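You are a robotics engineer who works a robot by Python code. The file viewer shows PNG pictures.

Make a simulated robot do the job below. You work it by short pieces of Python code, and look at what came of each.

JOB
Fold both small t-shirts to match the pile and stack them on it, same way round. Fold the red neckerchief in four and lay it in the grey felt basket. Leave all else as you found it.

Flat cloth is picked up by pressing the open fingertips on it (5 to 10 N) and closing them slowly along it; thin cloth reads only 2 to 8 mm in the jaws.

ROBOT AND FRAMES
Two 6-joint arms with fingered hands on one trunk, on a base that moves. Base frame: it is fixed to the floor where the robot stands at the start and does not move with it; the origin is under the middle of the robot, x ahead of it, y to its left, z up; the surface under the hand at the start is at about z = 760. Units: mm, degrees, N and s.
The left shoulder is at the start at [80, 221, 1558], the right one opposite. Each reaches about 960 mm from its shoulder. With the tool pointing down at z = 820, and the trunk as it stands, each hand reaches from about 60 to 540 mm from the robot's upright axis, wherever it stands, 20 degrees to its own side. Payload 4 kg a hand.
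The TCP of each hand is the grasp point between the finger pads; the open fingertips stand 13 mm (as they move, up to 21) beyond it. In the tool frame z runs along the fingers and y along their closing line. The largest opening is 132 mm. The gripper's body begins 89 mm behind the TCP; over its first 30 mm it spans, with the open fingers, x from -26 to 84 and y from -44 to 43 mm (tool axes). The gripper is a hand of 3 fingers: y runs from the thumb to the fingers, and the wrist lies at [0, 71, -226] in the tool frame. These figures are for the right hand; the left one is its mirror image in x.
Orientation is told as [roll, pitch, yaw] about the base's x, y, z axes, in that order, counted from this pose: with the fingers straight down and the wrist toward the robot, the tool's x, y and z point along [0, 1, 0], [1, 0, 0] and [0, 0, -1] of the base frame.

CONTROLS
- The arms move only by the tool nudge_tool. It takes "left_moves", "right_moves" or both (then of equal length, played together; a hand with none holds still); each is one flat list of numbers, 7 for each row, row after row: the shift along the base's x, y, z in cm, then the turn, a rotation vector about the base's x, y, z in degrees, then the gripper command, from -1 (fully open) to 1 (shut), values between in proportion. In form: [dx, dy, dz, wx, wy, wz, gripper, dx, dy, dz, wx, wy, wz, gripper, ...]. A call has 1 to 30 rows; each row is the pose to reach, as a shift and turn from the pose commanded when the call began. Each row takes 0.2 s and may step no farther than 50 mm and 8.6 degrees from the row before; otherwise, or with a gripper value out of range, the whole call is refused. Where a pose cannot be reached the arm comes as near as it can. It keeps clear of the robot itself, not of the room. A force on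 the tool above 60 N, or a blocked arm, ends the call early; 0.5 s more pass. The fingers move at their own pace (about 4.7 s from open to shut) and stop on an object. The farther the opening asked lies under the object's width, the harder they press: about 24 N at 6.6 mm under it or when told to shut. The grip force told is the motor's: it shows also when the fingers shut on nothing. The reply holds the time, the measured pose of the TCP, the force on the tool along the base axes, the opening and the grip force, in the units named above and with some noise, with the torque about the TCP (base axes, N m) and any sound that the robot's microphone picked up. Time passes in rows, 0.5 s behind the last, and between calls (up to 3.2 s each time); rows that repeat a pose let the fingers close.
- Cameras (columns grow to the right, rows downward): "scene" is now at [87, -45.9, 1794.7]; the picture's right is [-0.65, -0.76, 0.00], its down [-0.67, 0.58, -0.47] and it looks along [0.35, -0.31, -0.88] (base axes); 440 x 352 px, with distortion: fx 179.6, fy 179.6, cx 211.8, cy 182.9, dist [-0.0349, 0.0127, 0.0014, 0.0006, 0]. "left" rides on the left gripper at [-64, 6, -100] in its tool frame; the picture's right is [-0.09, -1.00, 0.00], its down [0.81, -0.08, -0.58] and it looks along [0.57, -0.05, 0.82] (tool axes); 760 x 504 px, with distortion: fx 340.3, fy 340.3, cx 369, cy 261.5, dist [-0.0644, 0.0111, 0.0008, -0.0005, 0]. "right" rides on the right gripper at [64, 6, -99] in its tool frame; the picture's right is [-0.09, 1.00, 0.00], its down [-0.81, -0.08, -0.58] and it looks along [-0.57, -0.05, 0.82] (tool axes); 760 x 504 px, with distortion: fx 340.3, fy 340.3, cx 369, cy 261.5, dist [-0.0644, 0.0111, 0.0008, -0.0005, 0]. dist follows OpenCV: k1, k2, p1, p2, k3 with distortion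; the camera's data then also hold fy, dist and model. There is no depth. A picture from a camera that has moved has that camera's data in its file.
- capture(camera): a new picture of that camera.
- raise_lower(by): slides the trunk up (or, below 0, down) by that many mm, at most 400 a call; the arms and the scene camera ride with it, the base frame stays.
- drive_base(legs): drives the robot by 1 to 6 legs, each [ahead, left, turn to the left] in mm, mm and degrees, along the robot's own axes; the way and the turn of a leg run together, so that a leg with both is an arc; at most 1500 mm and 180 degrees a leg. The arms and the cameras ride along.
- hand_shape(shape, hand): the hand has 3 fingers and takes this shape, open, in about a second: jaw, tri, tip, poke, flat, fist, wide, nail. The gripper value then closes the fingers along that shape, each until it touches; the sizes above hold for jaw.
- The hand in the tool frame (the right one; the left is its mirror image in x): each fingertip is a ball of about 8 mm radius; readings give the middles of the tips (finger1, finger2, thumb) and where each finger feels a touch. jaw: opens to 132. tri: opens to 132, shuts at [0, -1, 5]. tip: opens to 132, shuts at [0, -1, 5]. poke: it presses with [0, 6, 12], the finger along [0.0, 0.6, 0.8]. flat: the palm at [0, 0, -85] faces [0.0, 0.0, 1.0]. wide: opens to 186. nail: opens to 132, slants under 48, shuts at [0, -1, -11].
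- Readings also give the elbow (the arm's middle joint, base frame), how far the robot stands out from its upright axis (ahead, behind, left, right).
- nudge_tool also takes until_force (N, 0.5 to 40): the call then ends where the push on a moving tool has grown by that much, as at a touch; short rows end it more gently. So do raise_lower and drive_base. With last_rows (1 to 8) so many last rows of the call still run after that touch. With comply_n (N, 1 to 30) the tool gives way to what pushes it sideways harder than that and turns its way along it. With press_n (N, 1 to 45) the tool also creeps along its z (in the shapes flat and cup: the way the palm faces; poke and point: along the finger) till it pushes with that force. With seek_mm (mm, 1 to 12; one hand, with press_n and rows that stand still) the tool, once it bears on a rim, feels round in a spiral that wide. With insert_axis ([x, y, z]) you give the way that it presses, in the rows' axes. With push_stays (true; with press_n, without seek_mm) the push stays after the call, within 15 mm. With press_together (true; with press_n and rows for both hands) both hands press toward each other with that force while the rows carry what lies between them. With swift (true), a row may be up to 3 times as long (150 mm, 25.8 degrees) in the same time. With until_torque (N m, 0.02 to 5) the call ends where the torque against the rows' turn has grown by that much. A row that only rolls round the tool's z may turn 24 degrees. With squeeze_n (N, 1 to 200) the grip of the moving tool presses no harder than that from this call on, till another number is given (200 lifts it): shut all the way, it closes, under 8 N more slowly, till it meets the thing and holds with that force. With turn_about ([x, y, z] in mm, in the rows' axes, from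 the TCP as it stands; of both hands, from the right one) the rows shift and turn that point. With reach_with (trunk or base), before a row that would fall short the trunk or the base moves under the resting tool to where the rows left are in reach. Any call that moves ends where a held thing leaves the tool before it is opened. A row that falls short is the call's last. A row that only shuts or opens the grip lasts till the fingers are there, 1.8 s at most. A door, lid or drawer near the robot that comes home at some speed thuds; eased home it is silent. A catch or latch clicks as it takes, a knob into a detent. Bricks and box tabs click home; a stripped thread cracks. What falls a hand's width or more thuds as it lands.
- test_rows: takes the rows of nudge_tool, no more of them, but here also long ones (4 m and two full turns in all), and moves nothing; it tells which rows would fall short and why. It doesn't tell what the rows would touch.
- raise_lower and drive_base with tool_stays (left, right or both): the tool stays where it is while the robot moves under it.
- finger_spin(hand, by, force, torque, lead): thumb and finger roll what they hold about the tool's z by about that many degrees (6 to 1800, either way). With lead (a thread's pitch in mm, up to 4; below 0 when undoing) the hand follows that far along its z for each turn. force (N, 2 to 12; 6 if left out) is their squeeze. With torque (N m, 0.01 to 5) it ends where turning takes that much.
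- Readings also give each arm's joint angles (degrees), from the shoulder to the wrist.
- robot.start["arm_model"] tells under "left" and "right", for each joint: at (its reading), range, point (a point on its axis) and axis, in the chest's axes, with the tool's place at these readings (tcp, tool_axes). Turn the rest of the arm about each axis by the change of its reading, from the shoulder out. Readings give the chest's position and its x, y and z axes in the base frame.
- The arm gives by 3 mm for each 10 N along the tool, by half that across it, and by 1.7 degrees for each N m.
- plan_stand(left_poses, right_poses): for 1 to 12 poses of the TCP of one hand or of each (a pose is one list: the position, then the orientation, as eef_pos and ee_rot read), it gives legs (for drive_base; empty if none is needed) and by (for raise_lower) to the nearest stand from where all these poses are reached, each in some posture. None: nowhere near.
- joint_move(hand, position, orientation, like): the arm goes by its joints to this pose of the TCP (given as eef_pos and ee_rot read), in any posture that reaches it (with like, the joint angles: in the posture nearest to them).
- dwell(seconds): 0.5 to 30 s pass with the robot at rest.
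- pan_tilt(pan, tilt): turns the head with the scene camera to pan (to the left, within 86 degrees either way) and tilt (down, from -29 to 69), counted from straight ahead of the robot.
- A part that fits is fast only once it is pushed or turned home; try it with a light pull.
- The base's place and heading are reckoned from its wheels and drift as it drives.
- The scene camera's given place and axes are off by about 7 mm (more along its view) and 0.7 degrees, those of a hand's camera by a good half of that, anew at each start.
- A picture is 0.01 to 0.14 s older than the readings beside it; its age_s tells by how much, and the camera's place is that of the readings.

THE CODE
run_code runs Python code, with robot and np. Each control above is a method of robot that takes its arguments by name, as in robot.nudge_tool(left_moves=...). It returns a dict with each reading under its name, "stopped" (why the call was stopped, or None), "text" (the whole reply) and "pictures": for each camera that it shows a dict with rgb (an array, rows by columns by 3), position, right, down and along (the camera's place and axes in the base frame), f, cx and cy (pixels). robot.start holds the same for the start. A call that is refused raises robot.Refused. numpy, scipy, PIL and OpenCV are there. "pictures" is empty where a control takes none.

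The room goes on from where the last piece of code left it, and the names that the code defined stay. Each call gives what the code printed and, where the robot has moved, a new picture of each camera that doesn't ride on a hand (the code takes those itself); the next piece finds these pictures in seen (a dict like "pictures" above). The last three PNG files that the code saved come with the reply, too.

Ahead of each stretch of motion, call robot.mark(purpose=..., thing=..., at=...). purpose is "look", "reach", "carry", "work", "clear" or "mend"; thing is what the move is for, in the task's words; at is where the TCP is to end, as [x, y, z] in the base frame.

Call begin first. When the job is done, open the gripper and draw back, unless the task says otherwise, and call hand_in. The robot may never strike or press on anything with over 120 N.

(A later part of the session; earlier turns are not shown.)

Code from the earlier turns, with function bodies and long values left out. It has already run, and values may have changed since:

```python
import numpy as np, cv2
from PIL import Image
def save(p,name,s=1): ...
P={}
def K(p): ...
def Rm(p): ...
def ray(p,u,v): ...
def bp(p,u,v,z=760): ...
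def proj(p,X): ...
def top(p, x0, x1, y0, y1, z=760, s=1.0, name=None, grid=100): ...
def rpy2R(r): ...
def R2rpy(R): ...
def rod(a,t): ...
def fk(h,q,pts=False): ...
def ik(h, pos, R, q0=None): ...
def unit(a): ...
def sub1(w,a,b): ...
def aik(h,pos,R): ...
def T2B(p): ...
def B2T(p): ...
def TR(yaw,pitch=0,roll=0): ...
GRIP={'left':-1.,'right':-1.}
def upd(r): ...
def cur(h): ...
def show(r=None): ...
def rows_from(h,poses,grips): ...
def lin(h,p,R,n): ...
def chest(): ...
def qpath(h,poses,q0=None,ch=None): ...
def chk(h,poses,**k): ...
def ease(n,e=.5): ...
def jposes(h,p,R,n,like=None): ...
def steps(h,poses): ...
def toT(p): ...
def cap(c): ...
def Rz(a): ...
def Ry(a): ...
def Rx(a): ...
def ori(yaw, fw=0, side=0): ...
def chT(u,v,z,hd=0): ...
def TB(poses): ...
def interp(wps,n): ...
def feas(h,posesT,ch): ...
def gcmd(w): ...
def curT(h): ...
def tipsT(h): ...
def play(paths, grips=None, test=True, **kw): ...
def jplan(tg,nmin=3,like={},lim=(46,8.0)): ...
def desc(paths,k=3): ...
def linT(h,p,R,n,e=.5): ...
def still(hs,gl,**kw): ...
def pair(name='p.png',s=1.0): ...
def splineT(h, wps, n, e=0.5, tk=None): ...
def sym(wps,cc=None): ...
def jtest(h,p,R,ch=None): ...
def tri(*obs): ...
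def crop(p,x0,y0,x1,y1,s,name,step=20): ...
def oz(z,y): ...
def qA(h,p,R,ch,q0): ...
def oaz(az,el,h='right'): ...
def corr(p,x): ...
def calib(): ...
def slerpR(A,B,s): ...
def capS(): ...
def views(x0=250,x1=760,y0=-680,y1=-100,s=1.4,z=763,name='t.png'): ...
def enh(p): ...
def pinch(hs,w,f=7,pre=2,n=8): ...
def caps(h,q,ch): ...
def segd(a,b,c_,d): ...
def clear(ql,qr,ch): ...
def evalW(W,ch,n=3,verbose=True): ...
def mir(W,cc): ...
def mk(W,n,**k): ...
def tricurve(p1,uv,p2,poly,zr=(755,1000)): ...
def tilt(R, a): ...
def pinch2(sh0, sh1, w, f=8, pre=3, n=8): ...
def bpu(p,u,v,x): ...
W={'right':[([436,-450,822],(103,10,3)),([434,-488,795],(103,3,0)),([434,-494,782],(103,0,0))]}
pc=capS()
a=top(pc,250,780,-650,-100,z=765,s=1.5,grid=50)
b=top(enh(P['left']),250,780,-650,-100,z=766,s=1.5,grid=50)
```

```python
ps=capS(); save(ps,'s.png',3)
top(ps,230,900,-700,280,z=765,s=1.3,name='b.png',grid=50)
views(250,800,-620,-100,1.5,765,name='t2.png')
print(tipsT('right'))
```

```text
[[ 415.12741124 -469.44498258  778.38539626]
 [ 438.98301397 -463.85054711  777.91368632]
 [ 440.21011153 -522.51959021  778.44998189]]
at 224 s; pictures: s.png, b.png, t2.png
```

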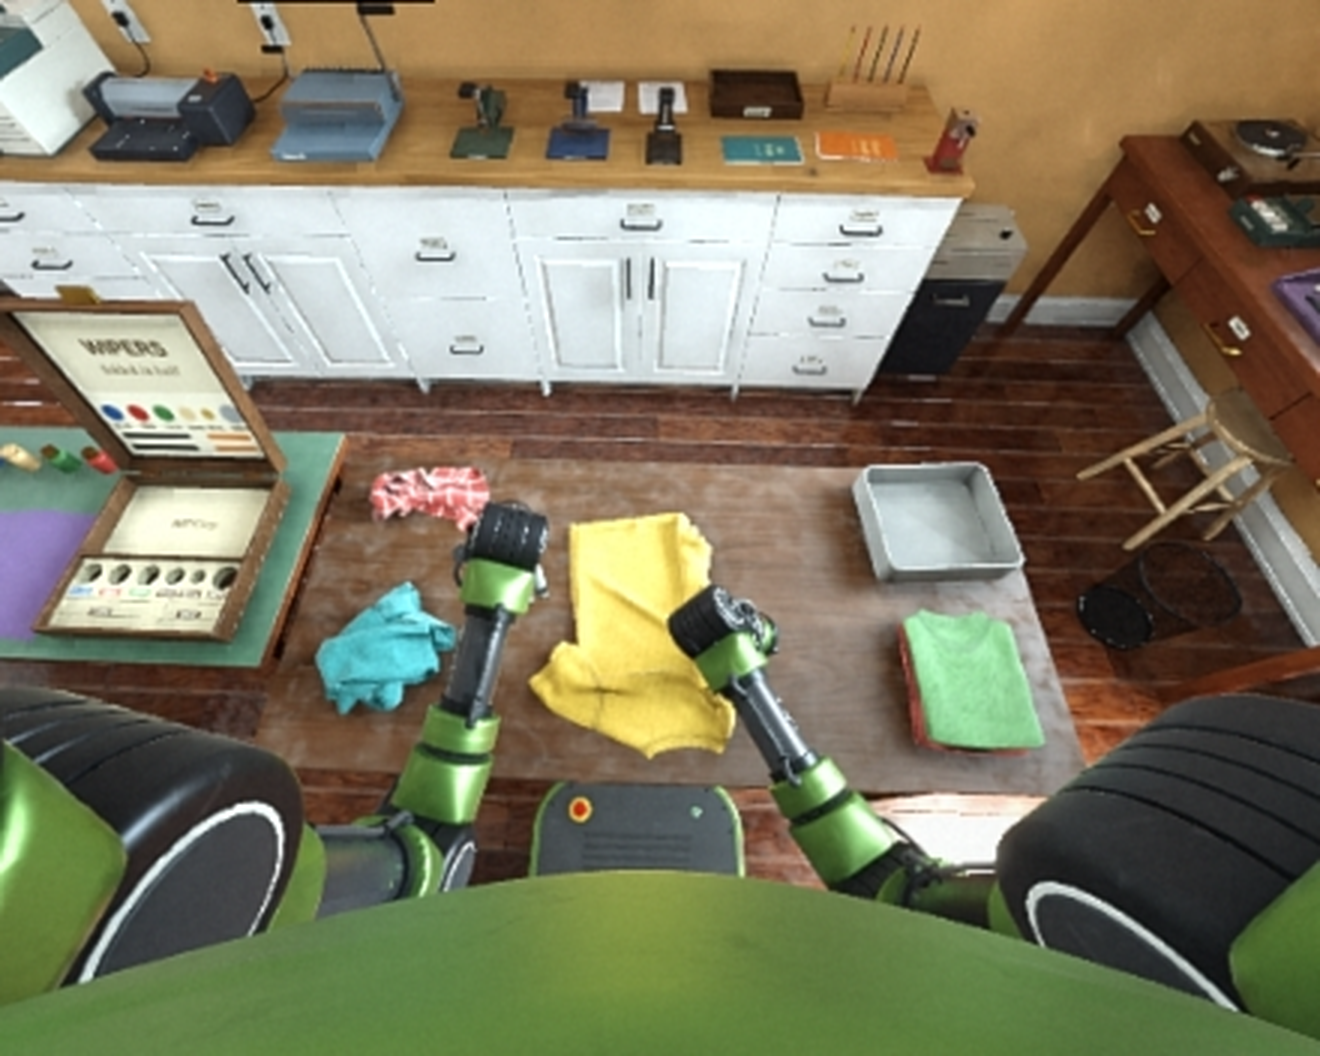

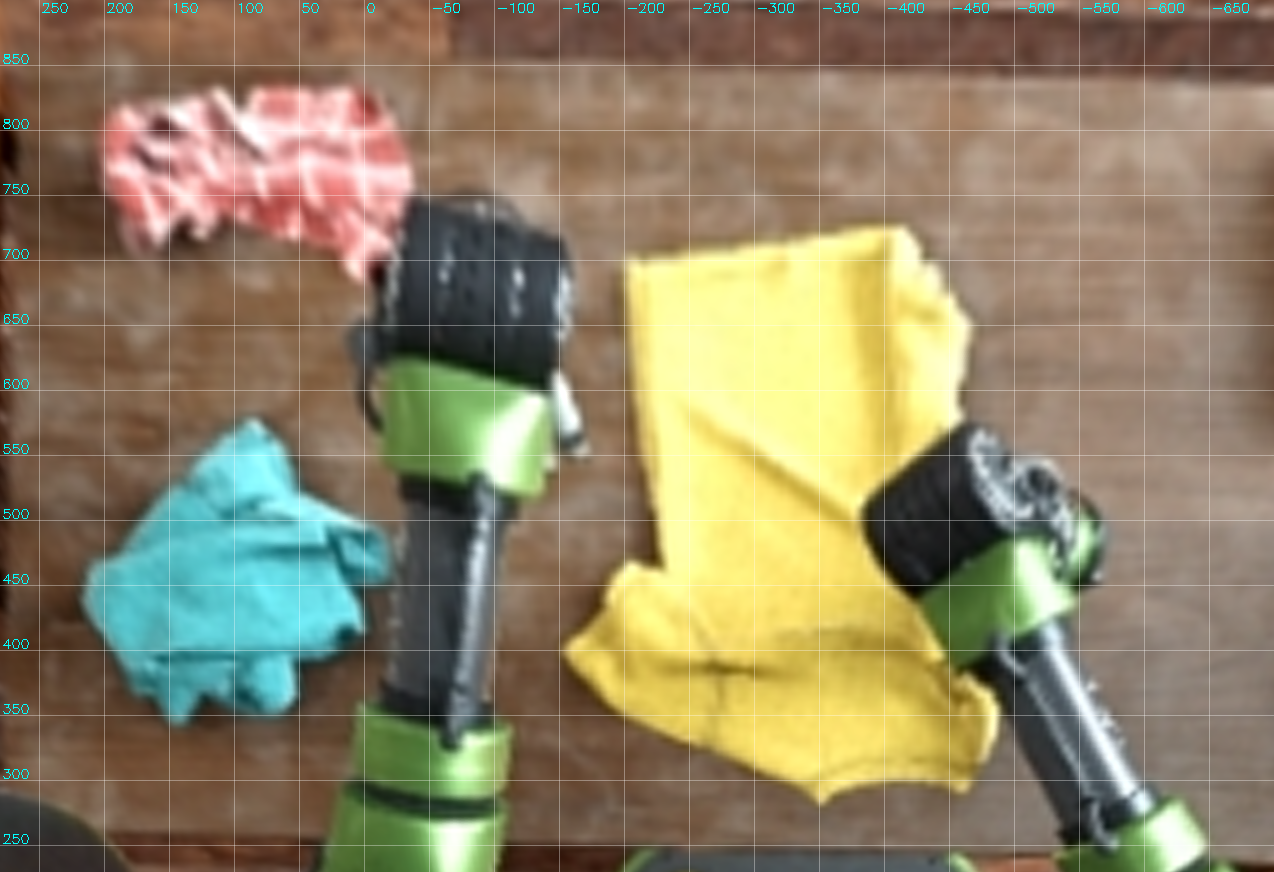

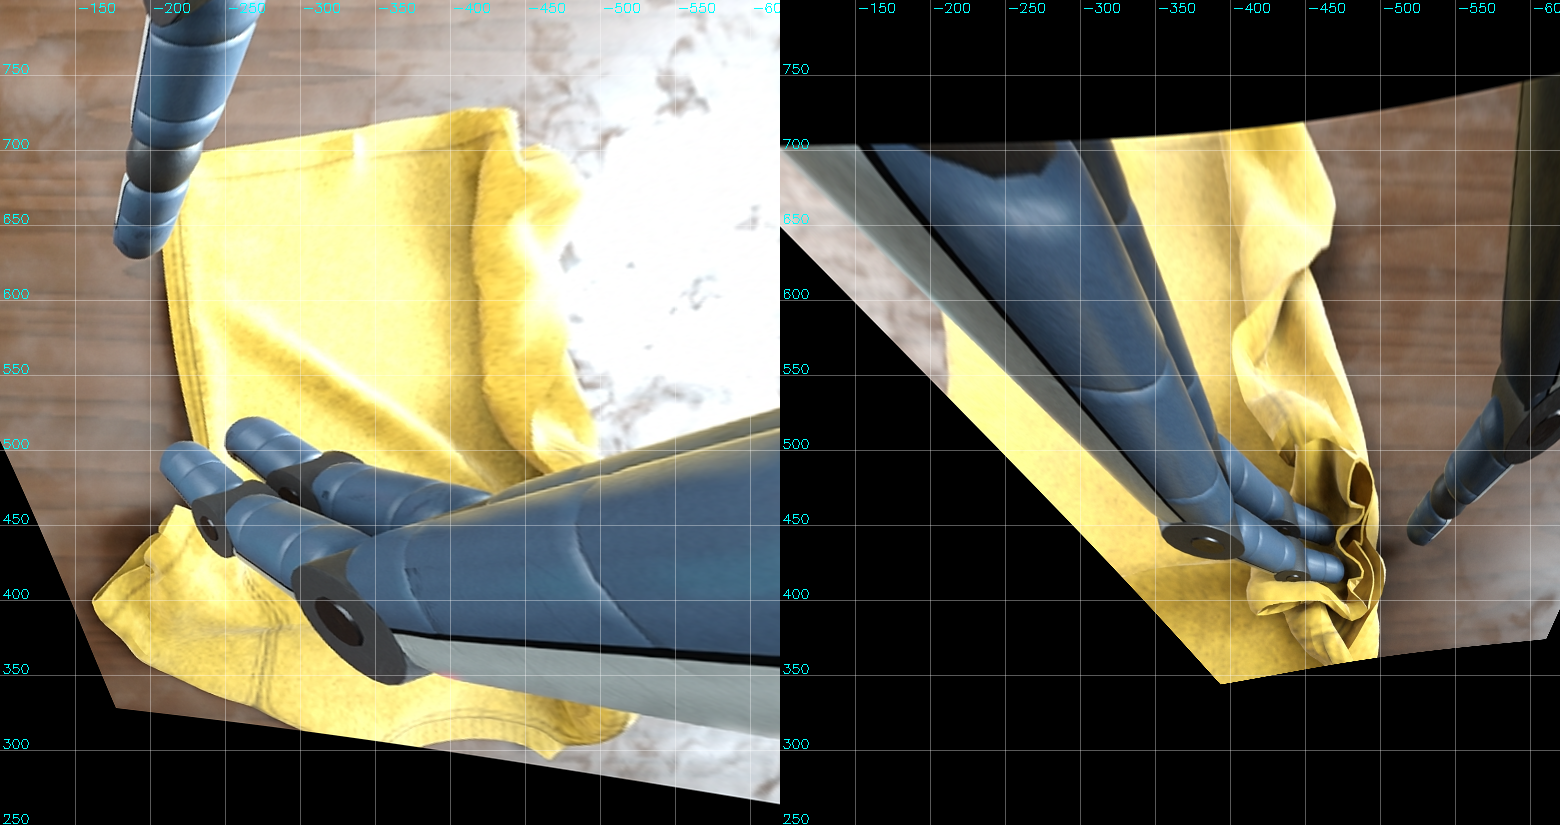

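```python
robot.mark(purpose='mend',thing='yellow t-shirt (hold the left sleeve down)',at=T2B([410,-208,778]).tolist())
W={'left':[([470,-190,835],(-135,0,0)),([410,-212,788],(-110,0,0))]}
paths=mk(W,8)
n=len(paths['left'])
r=play(paths,{'left':list(np.linspace(GRIP['left'],gcmd(42),n))})
show(r)
pair('a.png')
print(tipsT('left'))
```

```text
left min margin 14 max step 11 end q [ -34.  -16.    0.  109.  -40. -101.  -82.]
  rows 8 steps [25.7  7.8]
t 225.7 stopped None chestT [  82. -350. 1403.] base [-7.5, -354.5, -14.1]
  left T [ 409.6 -211.8  787.8] rpy [   0.2    0.2 -109.9] F [0.5 0.1 0.4] w 42.9 gf 0.0 q [ -34  -17    0  110  -40 -101  -81]
  right T [ 433.6 -494.1  782.8] rpy [-4.000e-01  1.000e-01  1.032e+02] F [-0.  -0.3  0.3] w 40.9 gf 0.1 q [ -29  -14    0  106  -39 -102  -79]
[[ 388.48668691 -234.55916422  782.4579941 ]
 [ 411.13975438 -243.07845173  782.44142138]
 [ 419.67406165 -183.6410804   784.50406284]]
at 226 s; pictures: scene, a.png
```

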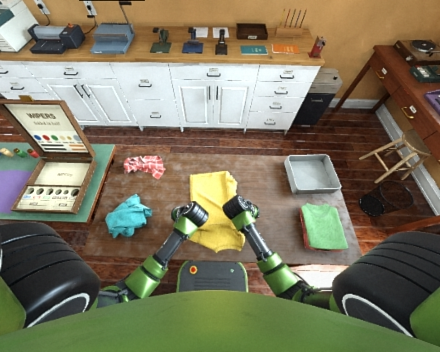

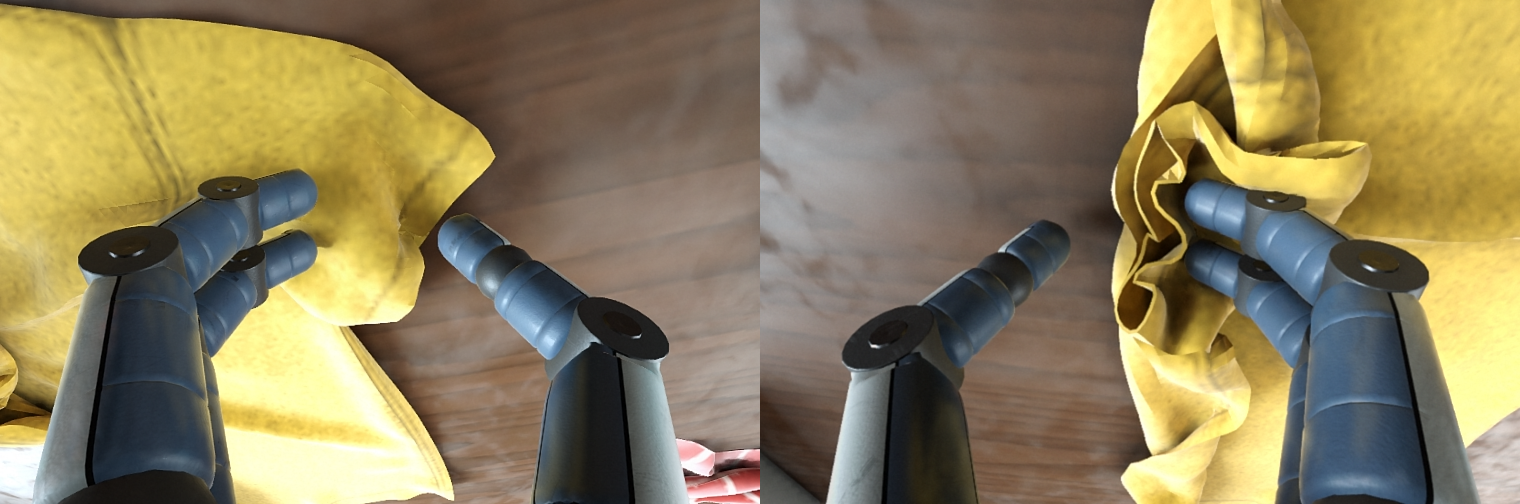

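```python
g=gcmd(42)
rows=[]
for s in [0,0,0,.3,.6,1,1]: rows+=list(T2B(np.array([3,12,0])*s)/10)+[0,0,0,g]
r=upd(robot.nudge_tool(left_moves=[float(x) for x in rows],press_n=4,push_stays=True)); show(r); print(r['text'][-400:])
robot.mark(purpose='mend',thing='yellow t-shirt (right cuff)',at=T2B([437,-510,782]).tolist())
rows=[]
for s in list(np.arange(1,8)/7)+[1]: rows+=list(T2B(np.array([3,-16,-1])*s)/10)+[0,0,0,gcmd(41*(1-s))]
r=upd(robot.nudge_tool(right_moves=[float(x) for x in rows])); GRIP['right']=1.; show(r)
pair('a.png')
```

```text
t 227.4 stopped None chestT [  82. -350. 1403.] base [-7.5, -354.5, -14.1]
  left T [ 413.  -199.6  782.1] rpy [ 1.0e-01  1.0e-01 -1.1e+02] F [-0.5 -0.3  0.4] w 42.6 gf 0.0 q [-31 -18   0 110 -40 -99 -83]
  right T [ 433.6 -494.1  782.8] rpy [-4.000e-01  1.000e-01  1.032e+02] F [-0.1 -0.8  0.8] w 40.9 gf 0.0 q [ -29  -14    0  106  -39 -102  -79]
2.4, -78.8]
right_elbow: [-36.0, -606.0, 1030.0]
left joints allow a turn about the tool's z of: [80.0, -30.0]
trunk travel left (down, up): [-656.0, 184.0]
robot x, y, heading: [-7.5, -354.5, -14.1]
stands out: [400.0, 290.0, 330.0, 320.0]
chest position: [-8.6, -358.9, 1402.9]
chest axes: [[0.9693, -0.2457, -0.0009], [0.2457, 0.9693, -0.0001], [0.0009, -0.0002, 1.0]]
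head pan, tilt: [-0.1, 62.0]
t 229.8 stopped None chestT [  81. -349. 1403.] base [-7.5, -354.5, -14.1]
  left T [ 412.8 -199.4  775.9] rpy [ 1.000e-01  1.000e-01 -1.099e+02] F [ 0.3 -0.3  2. ] w 42.6 gf 0.0 q [-31 -17   0 108 -40 -98 -82]
  right T [ 436.6 -509.7  781.9] rpy [ -0.4   0.  103.2] F [-0.1  1.   1.6] w 0.0 gf 16.9 q [ -26  -14    0  107  -40 -100  -81]
at 230 s; pictures: scene, a.png
```

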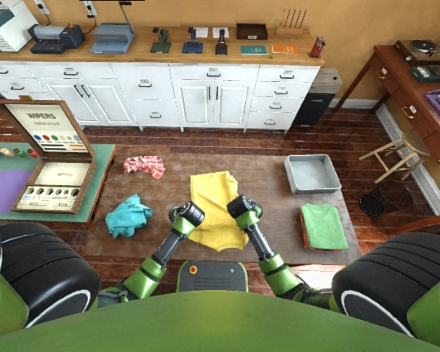

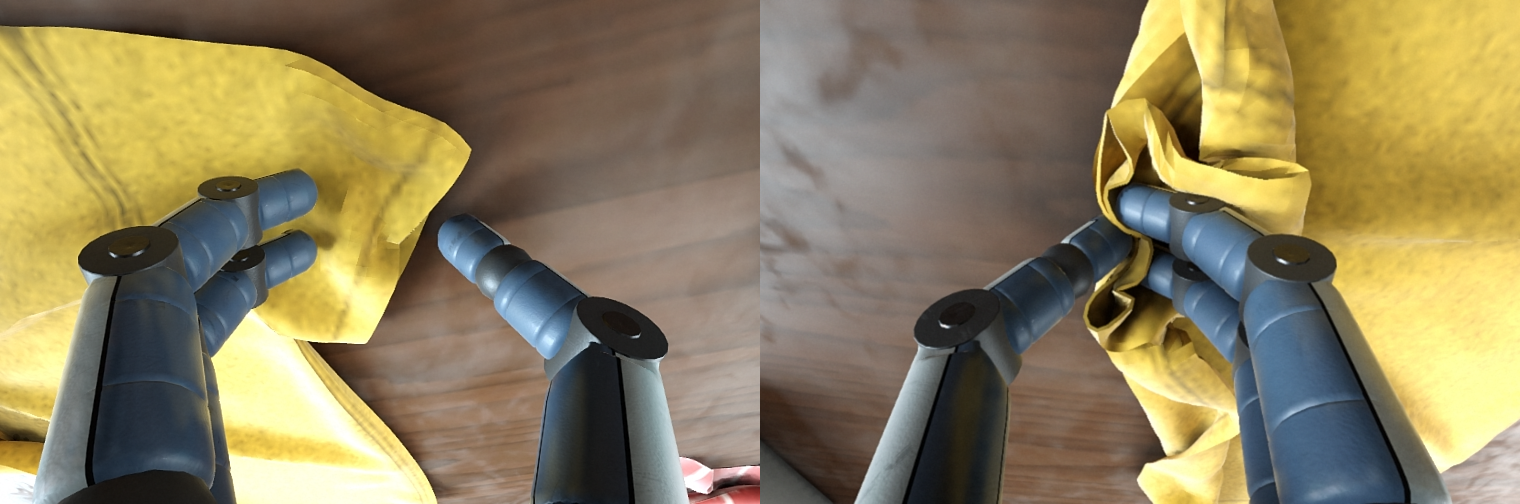

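```python
robot.mark(purpose='mend',thing='yellow t-shirt (draw the right sleeve out flat)',at=T2B([455,-645,795]).tolist())
W={'right':[([444,-570,815],(100,0,-5)),([455,-645,797],(98,0,0))]}
paths=mk(W,8)
r=play(paths); show(r)
pair('a.png')
ps=capS(); top(ps,230,800,-720,-100,z=765,s=1.6,name='b.png',grid=50)
```

```text
right min margin 13 max step 5 end q [   1.  -15.    0.  109.  -39.  -88. -100.]
  rows 8 steps [21.5  2. ]
t 233.7 stopped None chestT [  81. -350. 1403.] base [-7.5, -354.5, -14.1]
  left T [ 413.  -199.5  774.4] rpy [ 1.000e-01  0.000e+00 -1.099e+02] F [-0.4  0.4  3.2] w 41.6 gf 0.0 q [-31 -17   0 108 -40 -98 -82]
  right T [ 455.8 -645.8  796.2] rpy [ 0.4  0.2 98. ] F [0.6 0.2 0.1] w 0.0 gf 23.7 q [   1  -15    0  110  -40  -88 -100]
at 235 s; pictures: scene, a.png, b.png
```

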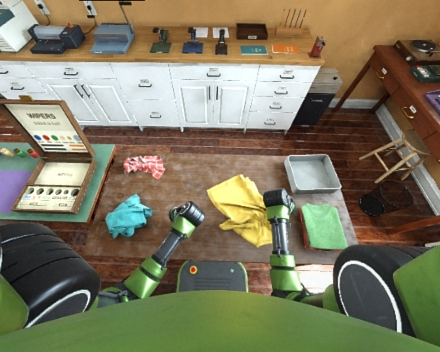

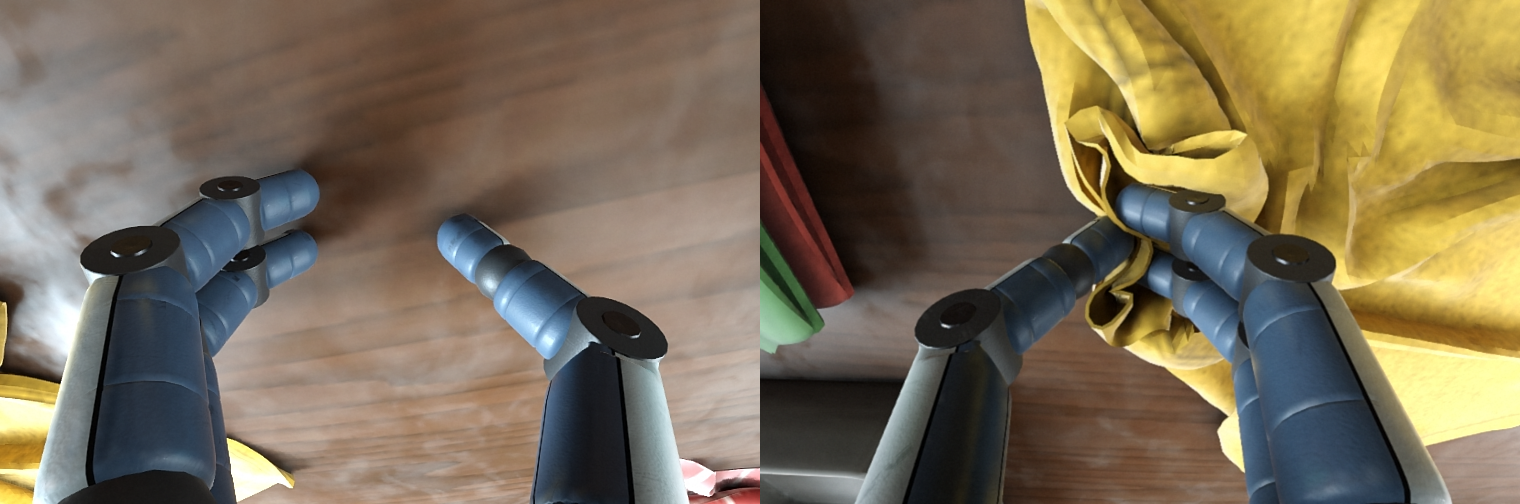

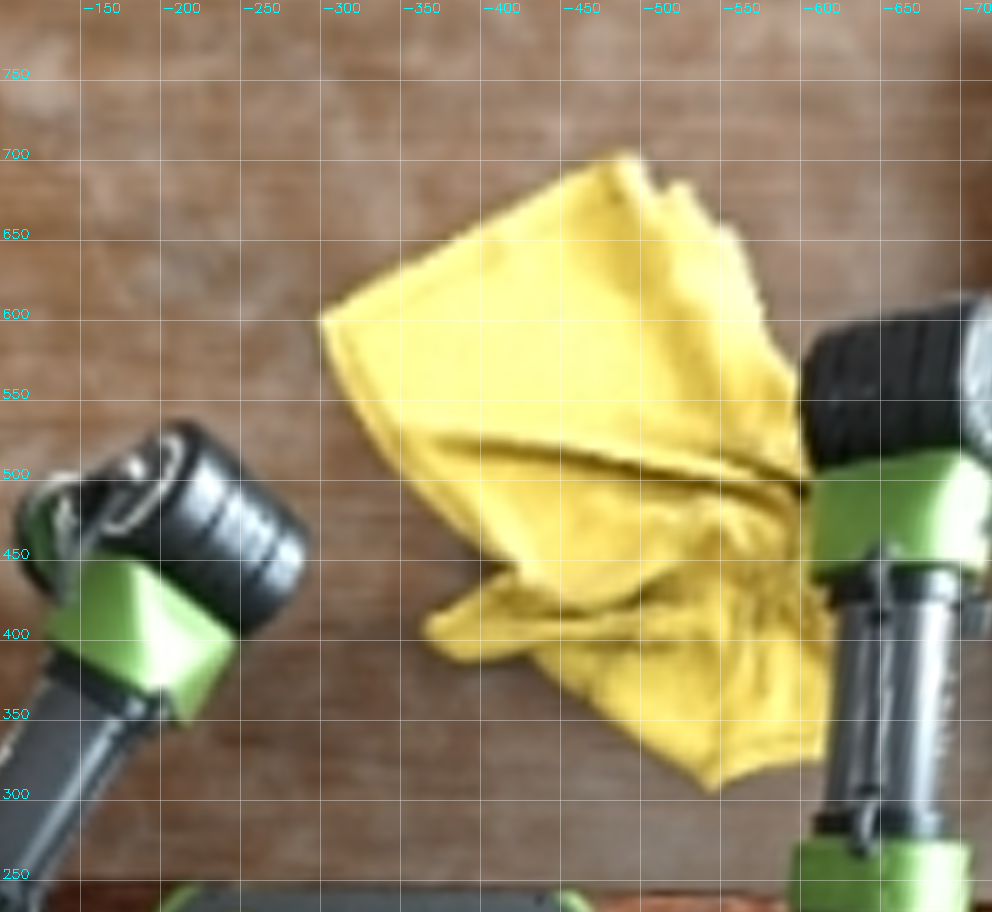

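```python
print(robot.start['arm_model']['right']['range'])
def zpath(c,un=300,uf=685,s=1,yn=90,yf=-90):
    v=c+87*s
    pts=[(v,775,0),(v,950,0),(v+40*s,1140,0),(v+40*s,1100,0),(v-140*s,950,0),(v-40*s,850,-20*s),(v+40*s,785,-30*s)]
    near,far=('right','left') if s>0 else ('left','right')
    return {near:[([un,p[0],p[1]],(yn*s,0,p[2])) for p in pts],far:[([uf,p[0],p[1]],(yf*s,0,p[2])) for p in pts]}
c0=-470
for hd in [-20,-35,-50]:
  for bu in [0,80]:
    for D in [200,300,400]:
        out=[]
        for cz in [1400,1480,1560]:
            out.append(evalW(zpath(c0),chT(bu,c0+87+D,cz,hd),n=2))
        print(hd,bu,D,[(o[0]['right'],o[0]['left'],o[1]) for o in out])
```

```text
[[-107.0, 107.0], [-66.0, 124.0], [0.0, 0.0], [2.0, 147.0], [-164.0, 164.0], [-115.0, 115.0], [-172.0, 172.0]]
-20 0 200 [(-30, -99, 4), (-26, -99, -3), (-99, -99, 12)]
-20 0 300 [(-24, -99, 0), (-18, -99, 0), (-8, -99, 0)]
-20 0 400 [(-18, -99, 0), (-8, -99, 0), (3, -99, 0)]
-20 80 200 [(-33, -99, 40), (-31, -99, 30), (-24, -99, 33)]
-20 80 300 [(-26, -99, 71), (-20, -99, 65), (-9, -99, 76)]
-20 80 400 [(-20, -99, 0), (-8, -99, 0), (4, -99, 0)]
-35 0 200 [(-27, -99, 4), (-22, -99, -8), (-99, -99, -7)]
-35 0 300 [(-21, -99, 41), (-15, -99, 34), (-99, -99, 43)]
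-35 0 400 [(-15, -99, 0), (-7, -99, 0), (3, -99, 0)]
-35 80 200 [(-30, -99, 20), (-27, -99, 26), (-19, -99, 27)]
-35 80 300 [(-24, -99, 81), (-17, -99, 72), (-8, -99, 69)]
-35 80 400 [(-18, -99, 97), (-8, -99, 96), (4, -99, 0)]
-50 0 200 [(-23, -27, -14), (-17, -99, -28), (-99, -99, -26)]
-50 0 300 [(-17, -99, 36), (-10, -99, 25), (-99, -99, 24)]
-50 0 400 [(-11, -99, 65), (-3, -99, 60), (-99, -99, 80)]
-50 80 200 [(-27, -33, -8), (-22, -29, 7), (-99, -99, 9)]
-50 80 300 [(-21, -99, 53), (-14, -99, 63), (-4, -99, 60)]
-50 80 400 [(-15, -99, 105), (-5, -99, 99), (5, -99, 93)]
at 235 s; pictures: none, as the robot has not moved
```

```python
def zpath(c,un=300,uf=685,s=1,yn=90,yf=-90,dv=60,tl=35):
    v=c+87*s; vf=v+dv*s
    pts=[(v,775,0),(v,950,-tl*.6*s),(vf,1140,-tl*s),(vf-20*s,1090,-tl*s),(vf-175*s,950,-tl*s),(vf-80*s,860,-tl*s),(vf,785,-tl*s)]
    near,far=('right','left') if s>0 else ('left','right')
    return {near:[([un,p[0],p[1]],(yn*s,0,p[2])) for p in pts],far:[([uf,p[0],p[1]],(yf*s,0,p[2])) for p in pts]}
def detail(W,ch):
    for h in W:
        print(h,[ (lambda q:(None if q[0] is None else round(q[1])))(qA(h,np.array(p,float),o if isinstance(o,np.ndarray) else ori(*o),ch,None)) for p,o in W[h]])
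res=[]
for hd in [-20,-35,-50]:
  for bu in [40,80,110]:
    for D in [250,320,400]:
        for cz in [1400,1450,1500]:
            o=evalW(zpath(c0),chT(bu,c0+87+D,cz,hd),n=2)
            res.append((min(o[0].values()),hd,bu,D,cz,o))
res.sort(key=lambda x:-min(x[0],(x[5][1]-30)/3))
for r_ in res[:12]: print(r_)
r_=res[0]; detail(zpath(c0),chT(r_[2],c0+87+r_[3],r_[4],r_[1]))
```

```text
(-28, -50, 80, 250, 1450, ({'right': -8, 'left': -28}, -27))
(-30, -50, 110, 250, 1450, ({'right': -9, 'left': -30}, -9))
(-31, -50, 40, 250, 1400, ({'right': -5, 'left': -31}, -53))
(-33, -35, 110, 250, 1400, ({'right': -15, 'left': -33}, -3))
(-35, -50, 80, 250, 1400, ({'right': -7, 'left': -35}, -35))
(-35, -50, 110, 320, 1400, ({'right': -1, 'left': -35}, 21))
(-38, -50, 110, 250, 1400, ({'right': -9, 'left': -38}, -17))
(-99, -20, 40, 250, 1400, ({'right': -16, 'left': -99}, -17))
(-99, -20, 40, 250, 1450, ({'right': -16, 'left': -99}, -19))
(-99, -20, 40, 250, 1500, ({'right': -18, 'left': -99}, -13))
(-99, -20, 40, 320, 1400, ({'right': -6, 'left': -99}, 19))
(-99, -20, 40, 320, 1450, ({'right': -8, 'left': -99}, 18))
right [27, 3, -8, -7, 18, 8, 3]
left [20, -5, -28, -20, 7, 18, 29]
at 235 s; pictures: none, as the robot has not moved
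```

```python
for y in [-190,-200,-205,-210,-215]: print(y,jtest('left',[585,-325,777],ori(y)))
for y in [115,125,135]: print(y,jtest('right',[395,-430,777],ori(y)))
W={'left':[([430,-200,830],(-120,0,0)),([520,-240,860],(-165,0,0)),([585,-300,850],(-200,0,0))],
   'right':[([452,-640,840],(100,0,0)),([420,-560,865],(112,0,0)),([385,-470,860],(125,0,0))]}
print(evalW(W,chest()))
print(evalW({'left':[([585,-325,777],(-203,0,0))]*2,'right':[([395,-420,777],(125,0,0))]*2},chest()))
```

```text
-190 [([-28, 4, 0, 88, -14, -54, -158], 14), ([-28, 4, 0, 88, 166, 54, 22], -2)]
-200 [([-26, 3, 0, 88, -5, -52, -173], -1), ([-26, 3, 0, 88, 175, 52, 7], -11)]
-205 [([-25, 3, 0, 88, 0, -52, 180], -8), ([-25, 3, 0, 88, -180, 52, 0], -16)]
-210 [([-24, 3, 0, 88, 5, -52, 172], 0), ([-24, 3, 0, 88, -175, 52, -8], -11)]
-215 [([-23, 3, 0, 88, 10, -53, 165], 7), ([-23, 3, 0, 88, -170, 53, -15], -6)]
115 [([-44, -14, 0, 106, -38, -104, -76], 11), ([-44, -14, 0, 106, 142, 104, 104], 11)]
125 [([-45, -16, 0, 107, -40, -98, -83], 17), ([-45, -16, 0, 107, 140, 98, 97], 17)]
135 [([-45, -18, 0, 109, -40, -91, -90], 24), ([-45, -18, 0, 109, 140, 91, 90], 24)]
({'left': -6, 'right': 11}, 79)
({'left': -5, 'right': 16}, 36)
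at 235 s; pictures: none, as the robot has not moved
```

```python
robot.mark(purpose='mend',thing='yellow t-shirt (let go of the bunch, reach for its left side)',at=T2B([385,-470,850]).tolist())
r=still(['right'],[gcmd(15),gcmd(30),gcmd(42)])
W={'left':[([430,-200,830],(-120,0,0)),([520,-240,860],(-160,0,0)),([585,-305,845],(-190,0,0))],
   'right':[([452,-642,840],(100,0,0)),([420,-560,862],(112,0,0)),([380,-475,850],(125,0,0))]}
print(evalW(W,chest()))
paths=mk(W,12)
r=play(paths,{'left':gcmd(42),'right':gcmd(42)}); show(r)
pair('a.png')
views(250,750,-720,-220,1.55,765,name='t2.png')
```

```text
({'left': 8, 'right': 13}, 75)
left min margin 8 max step 7 end q [ -25.    2.    0.  101.  -10.  -64. -164.]
right min margin 13 max step 5 end q [ -40.  -22.    0.  124.  -41. -102.  -94.]
  rows 14 steps [24.2  7.8]
t 240.5 stopped None chestT [  82. -350. 1403.] base [-7.5, -354.5, -14.1]
  left T [ 584.8 -305.2  844.3] rpy [-1.0e-01  0.0e+00  1.7e+02] F [-0.2  0.   0.1] w 41.6 gf 0.1 q [ -25    2    0  102  -11  -64 -164]
  right T [ 380.3 -474.9  849.7] rpy [ -0.2   0.  125. ] F [-0.2 -0.5  0.7] w 41.6 gf 0.0 q [ -41  -23    0  124  -41 -103  -93]
at 241 s; pictures: scene, a.png, t2.png
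```

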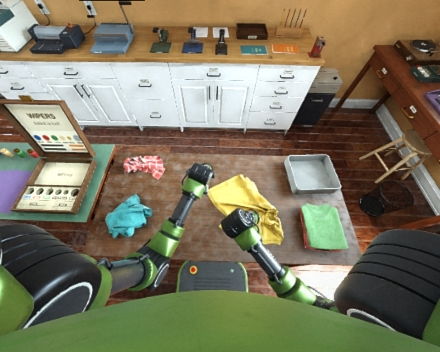

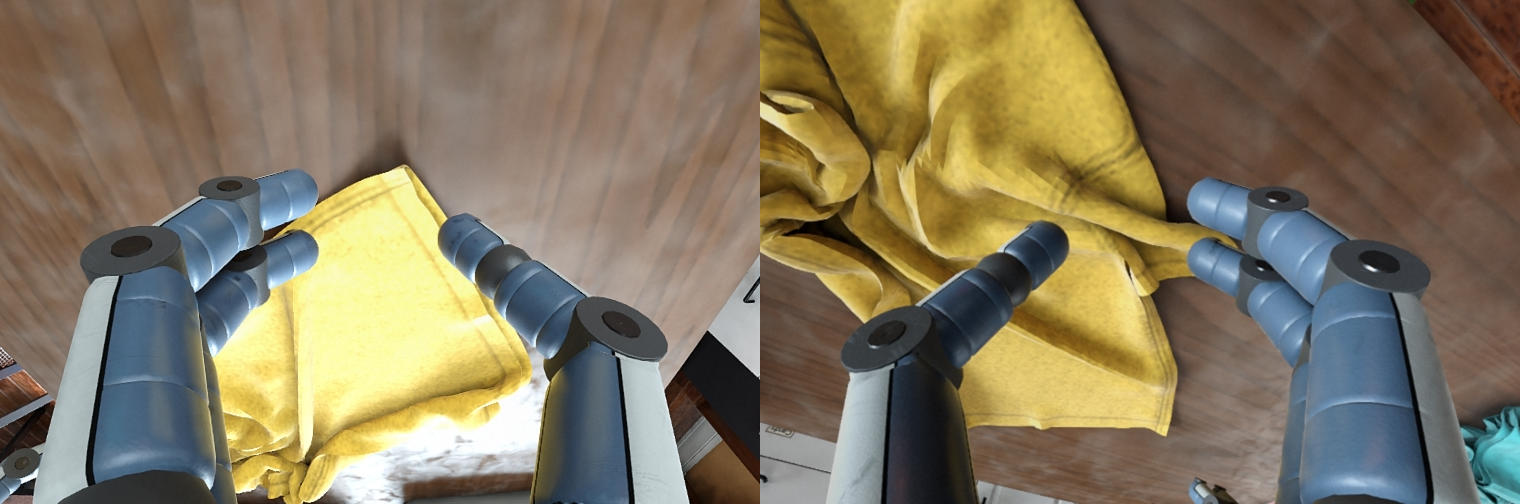

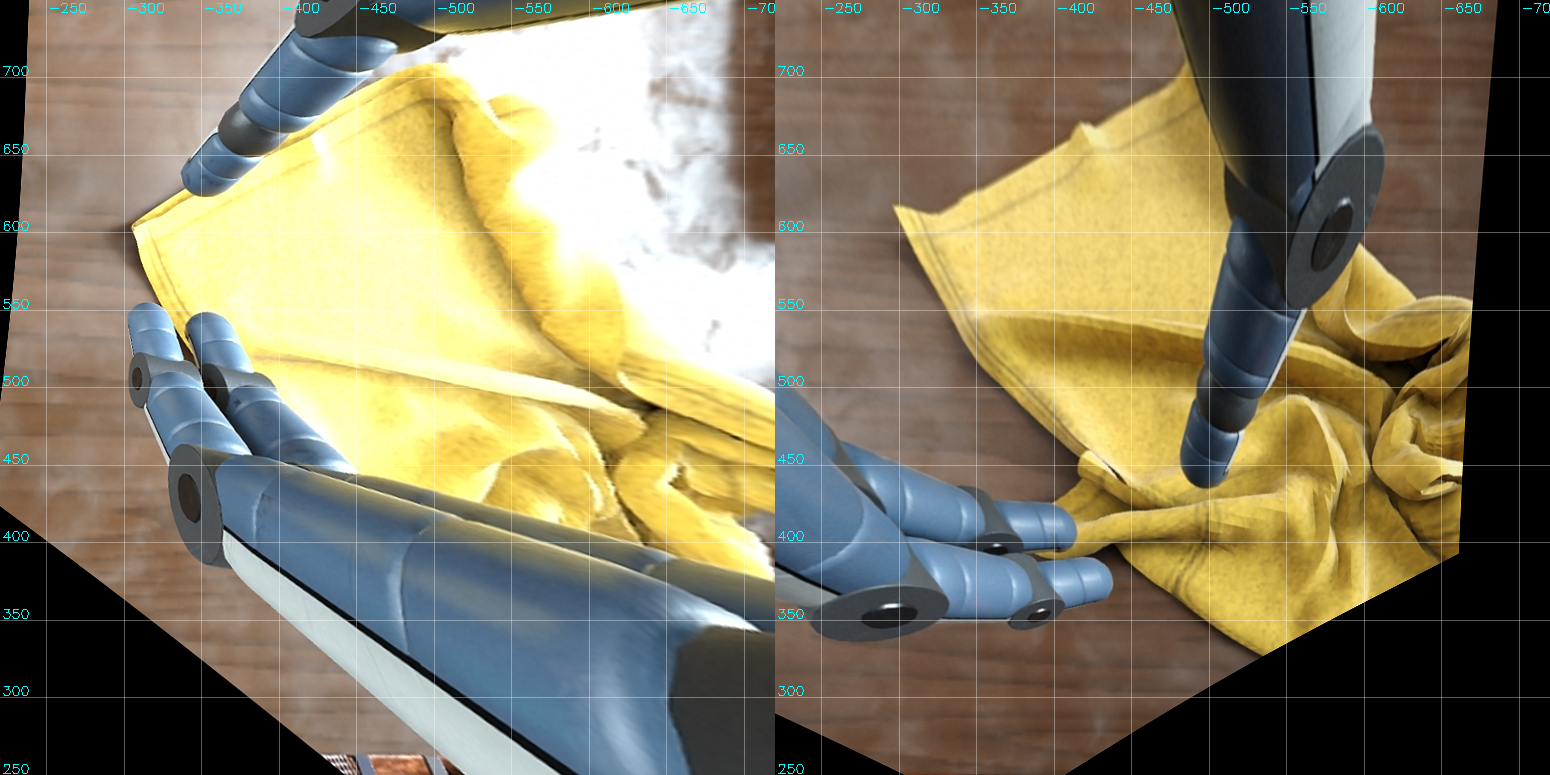

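```python
robot.mark(purpose='reach',thing='yellow t-shirt (left hem corner and left shoulder)',at=T2B([394,-490,777]).tolist())
RL=tilt(ori(-194),1.5); RR=tilt(ori(113),1.0)
print(jtest('left',[590,-351,777],RL),jtest('right',[394,-490,777],RR))
paths={'left':linT('left',[590.5,-351,783],RL,5),'right':linT('right',[394,-490,785],RR,5)}
r=play(paths,{'left':gcmd(44),'right':gcmd(44)}); show(r)
pair('a.png')
```

```text
[([-30, 7, 0, 84, -12, -54, -161], 11), ([-30, 7, 0, 84, 168, 54, 19], -4)] [([-34, -20, 0, 110, -38, -98, -82], 17), ([-34, -20, 0, 110, 142, 98, 98], 17)]
t 242.2 stopped None chestT [  82. -350. 1403.] base [-7.5, -354.5, -14.1]
  left T [ 589.9 -351.5  782.7] rpy [-1.000e-01 -1.700e+00  1.659e+02] F [ 0.2 -0.4  0.4] w 43.6 gf 0.0 q [ -30    6    0   86  -12  -56 -161]
  right T [ 394.1 -489.2  784.7] rpy [ 1.000e-01 -1.000e+00  1.131e+02] F [ 0.  -0.1  0.2] w 43.6 gf 0.0 q [-34 -20   0 112 -39 -99 -82]
at 242 s; pictures: scene, a.png
```

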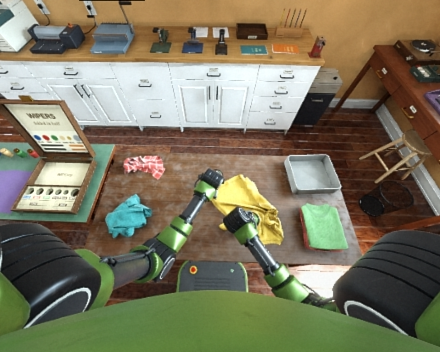

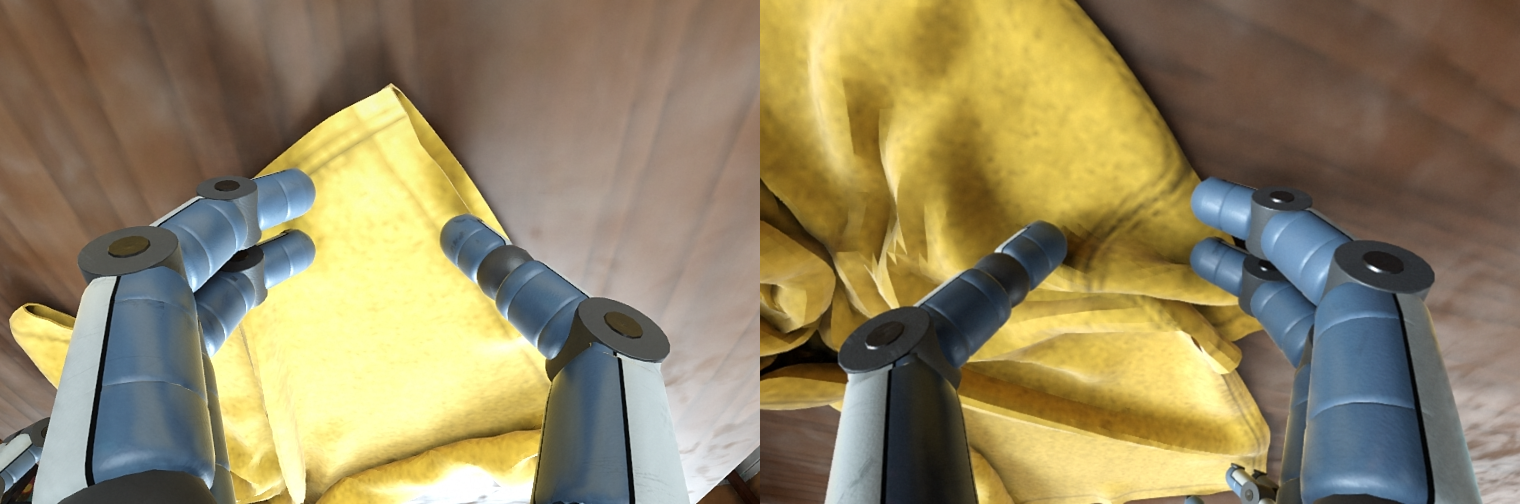

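```python
pinch2({'left':[0,0,0],'right':[4,-12,0]},{},44,f=8,pre=4)
pair('a.png')
```

```text
t 247.5 stopped None chestT [  81. -350. 1403.] base [-7.5, -354.5, -14.1]
  left T [ 590.6 -351.4  772.5] rpy [  0.2  -1.5 165.8] F [-0.2 -0.1  7.3] w 12.9 gf 24.0 q [ -30    6    0   84  -11  -54 -161]
  right T [ 397.8 -500.7  773.1] rpy [  0.   -1.1 113.2] F [0.1 0.8 7. ] w 11.6 gf 23.9 q [-32 -20   0 110 -39 -95 -83]
left [[-12.0, 9.1, 1.2], [11.7, 8.7, 1.9], [-0.2, -7.5, 1.4]]
right [[12.2, 9.1, 2.6], [-12.5, 9.4, 2.4], [0.1, -7.0, 1.6]]
at 248 s; pictures: scene, a.png
```

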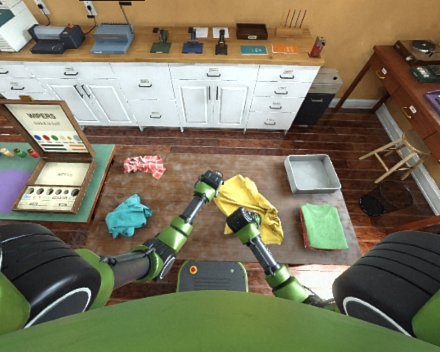

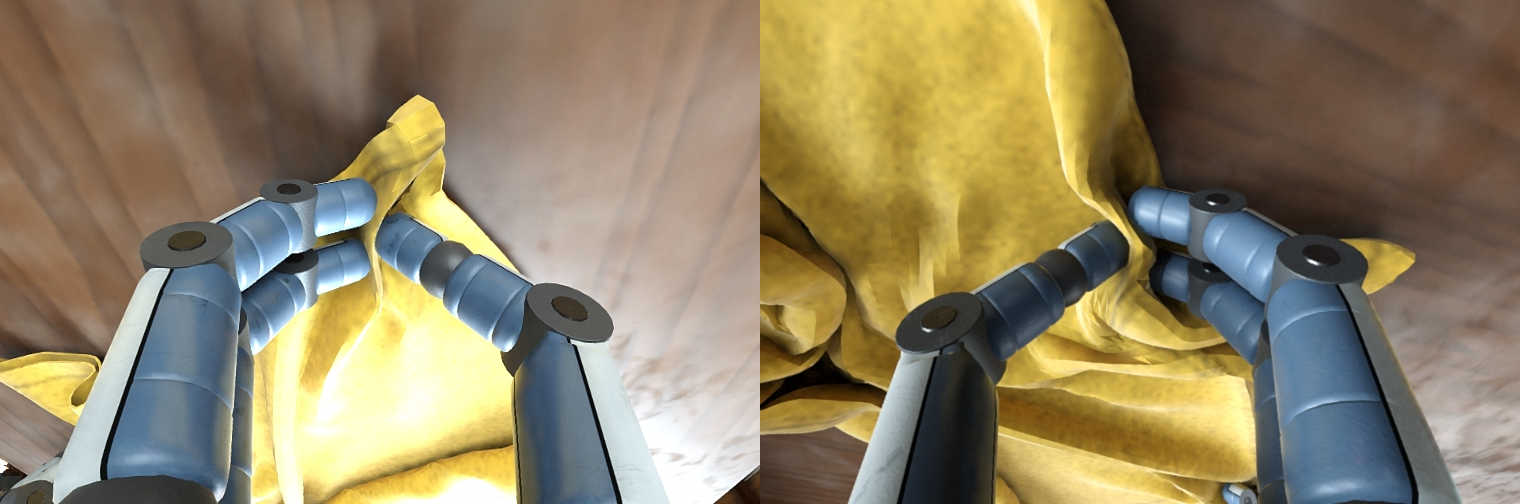

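```python
c=-380
W={'left':[([585,-330,860],(-187,3,0)),([570,-260,1040],(-172,18,0)),([580,c+166,1215],(-160,32,0))],
   'right':[([405,-505,860],(122,3,0)),([490,-540,1040],(150,18,0)),([580,c-166,1215],(172,32,0))]}
print(evalW(W,chest()))
robot.mark(purpose='mend',thing='yellow t-shirt (lift it by one side to hang smooth)',at=T2B([580,c-166,1215]).tolist())
paths=mk(W,16)
r=play(paths); show(r)
pair('a.png'); ps=capS(); crop(ps,130,90,330,290,5,'s.png')
```

```text
({'left': -1, 'right': -6}, 62)
left min margin -1 max step 6 end q [ -24.   16.    0.  148.  -35.  -96. -159.]
right min margin -6 max step 8 end q [  -7.   13.    0.  152.  -12.  -94. -172.]
  rows 16 steps [36.7  5.9]
Traceback (most recent call last):
  File "code96", line 7, in <module>
    r=play(paths); show(r)
  File "code11", line 15, in play
    if 'every row is in reach' not in t: raise RuntimeError(t)
                                         ^^^^^^^^^^^^^^^^^^^^^
RuntimeError: left hand would fall short: row 15, 16 (row 15: joint 3 at its end (1 is at the shoulder); short by 12.0 mm and 1.0 degrees; the last pose is in reach with the trunk moved by 50.0 mm; with reach_with the robot looks for a place from which the rows are in reach)
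right hand would fall short: row 9, 10, 11, 12, 13, 14, 15, 16 (row 9: joint 3 at its end (1 is at the shoulder); short by 8.0 mm and 1.0 degrees; the last pose is in reach with the trunk moved by 150.0 mm; with reach_with the robot looks for a place from which the rows are in reach)
left fingertips at the last pose, as now bent (base frame): [[500.0, -341.0, 1203.0], [502.0, -365.0, 1207.0], [514.0, -351.0, 1214.0]]
right fingertips at the last pose, as now bent (base frame): [[415.0, -683.0, 1204.0], [423.0, -661.0, 1206.0], [430.0, -677.0, 1215.0]]
at 248 s; pictures: scene
```

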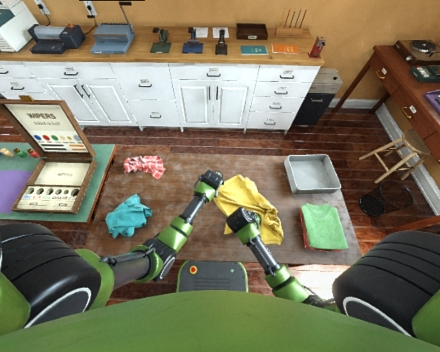

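```python
def rng(cz,z,fw,sep=170,yaw=165,m=4):
    ch=chT(80,-380,cz,0); ok=[u-80 for u in range(200,1000,20) if qA('right',np.array([u,-380-sep,z],float),ori(yaw,fw,0),ch,None)[1]>=m]
    return (min(ok),max(ok)) if ok else None
for cz in [1403,1480,1530,1585]:
    print('cz',cz)
    for z in [775,860,950,1050,1150,1200]:
        print('  z',z,[(fw,rng(cz,z,fw)) for fw in [-15,0,20,40,60]])
```

```text
cz 1403
  z 775 [(-15, (120, 680)), (0, (140, 740)), (20, (220, 780)), (40, (280, 780)), (60, (300, 720))]
  z 860 [(-15, (120, 720)), (0, (140, 780)), (20, (220, 840)), (40, (280, 860)), (60, (300, 820))]
  z 950 [(-15, (300, 760)), (0, (340, 820)), (20, (360, 880)), (40, (280, 900)), (60, (300, 900))]
  z 1050 [(-15, (540, 780)), (0, (420, 840)), (20, (480, 900)), (40, (480, 900)), (60, (300, 900))]
  z 1150 [(-15, (660, 800)), (0, (580, 860)), (20, (520, 900)), (40, (560, 900)), (60, (540, 900))]
  z 1200 [(-15, (700, 800)), (0, (640, 860)), (20, (520, 900)), (40, (560, 900)), (60, (580, 900))]
cz 1480
  z 775 [(-15, (120, 620)), (0, (140, 680)), (20, (220, 700)), (40, (280, 700)), (60, (300, 600))]
  z 860 [(-15, (120, 680)), (0, (140, 740)), (20, (220, 780)), (40, (280, 780)), (60, (300, 740))]
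  z 950 [(-15, (120, 740)), (0, (140, 780)), (20, (220, 840)), (40, (280, 860)), (60, (300, 840))]
  z 1050 [(-15, (320, 760)), (0, (360, 820)), (20, (400, 880)), (40, (280, 900)), (60, (300, 900))]
  z 1150 [(-15, (580, 780)), (0, (440, 840)), (20, (480, 900)), (40, (500, 900)), (60, (420, 900))]
  z 1200 [(-15, (640, 800)), (0, (540, 860)), (20, (500, 900)), (40, (540, 900)), (60, (500, 900))]
cz 1530
  z 775 [(-15, (120, 580)), (0, (140, 620)), (20, (220, 660)), (40, (280, 620)), (60, (300, 440))]
  z 860 [(-15, (120, 640)), (0, (140, 700)), (20, (220, 740)), (40, (280, 740)), (60, (300, 660))]
  z 950 [(-15, (120, 700)), (0, (140, 760)), (20, (220, 820)), (40, (280, 820)), (60, (300, 780))]
  z 1050 [(-15, (260, 760)), (0, (300, 800)), (20, (260, 860)), (40, (280, 900)), (60, (300, 880))]
  z 1150 [(-15, (500, 780)), (0, (400, 840)), (20, (460, 900)), (40, (440, 900)), (60, (300, 900))]
  z 1200 [(-15, (580, 780)), (0, (440, 840)), (20, (480, 900)), (40, (500, 900)), (60, (420, 900))]
cz 1585
  z 775 [(-15, (120, 500)), (0, (140, 560)), (20, (220, 560)), (40, (280, 500)), (60, None)]
  z 860 [(-15, (120, 600)), (0, (140, 660)), (20, (220, 680)), (40, (280, 660)), (60, (300, 560))]
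  z 950 [(-15, (120, 680)), (0, (140, 720)), (20, (220, 780)), (40, (280, 780)), (60, (300, 720))]
  z 1050 [(-15, (120, 720)), (0, (140, 780)), (20, (220, 840)), (40, (280, 860)), (60, (300, 840))]
  z 1150 [(-15, (320, 760)), (0, (360, 820)), (20, (380, 880)), (40, (280, 900)), (60, (300, 900))]
  z 1200 [(-15, (480, 780)), (0, (400, 840)), (20, (440, 900)), (40, (420, 900)), (60, (300, 900))]
at 248 s; pictures: none, as the robot has not moved
```

```python
W={'left':[([540,-275,1020],(-175,25,0)),([440,c+166,1160],(-160,60,0))],
   'right':[([430,-530,1020],(145,28,0)),([440,c-166,1160],(170,60,0))]}
ch=chT(80,-351,1535,0)
print(evalW({h:[(curT(h)[0]+[0,0,132],curT(h)[1])]+W[h] for h in W},ch)); detail(W,ch)
r=upd(robot.raise_lower(by=132)); show(r)
paths=mk(W,12)
r=play(paths); show(r)
pair('a.png'); ps=capS(); crop(ps,130,90,330,290,5,'s.png')
```

```text
({'left': 11, 'right': 9}, 63)
left [29, 11]
right [17, 9]
t 251.7 stopped None chestT [  82. -350. 1534.] base [-7.5, -354.5, -14.1]
  left T [ 589.9 -351.3  899.8] rpy [ 1.000e-01 -1.700e+00  1.658e+02] F [ 0.5 -0.1 -0.1] w 10.9 gf 24.2 q [ -30    6    0   84  -12  -53 -161]
  right T [ 398.1 -501.2  901.6] rpy [ 1.000e-01 -1.000e+00  1.131e+02] F [ 0.2  0.4 -0.2] w 11.2 gf 23.8 q [-32 -20   0 110 -39 -95 -83]
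left min margin 11 max step 10 end q [-64. -42.   0. 136. -97. -76. -75.]
right min margin 9 max step 8 end q [ -35.  -53.    0.  138. -109.  -44.  -64.]
  rows 13 steps [31.4  7.7]
t 255.0 stopped None chestT [  80. -349. 1534.] base [-7.5, -354.5, -14.1]
  left T [ 438.8 -213.4 1161.4] rpy [  31.2   54.5 -143.4] F [-1.4 -3.6 -3. ] w 8.9 gf 24.6 q [-65 -42   0 136 -98 -78 -74]
  right T [ 438.4 -545.3 1161. ] rpy [-16.7  58.5 160.9] F [-1.5 -1.1 -2.1] w 10.2 gf 23.7 q [ -37  -53    0  138 -108  -46  -65]
at 256 s; pictures: scene, a.png, s.png
```

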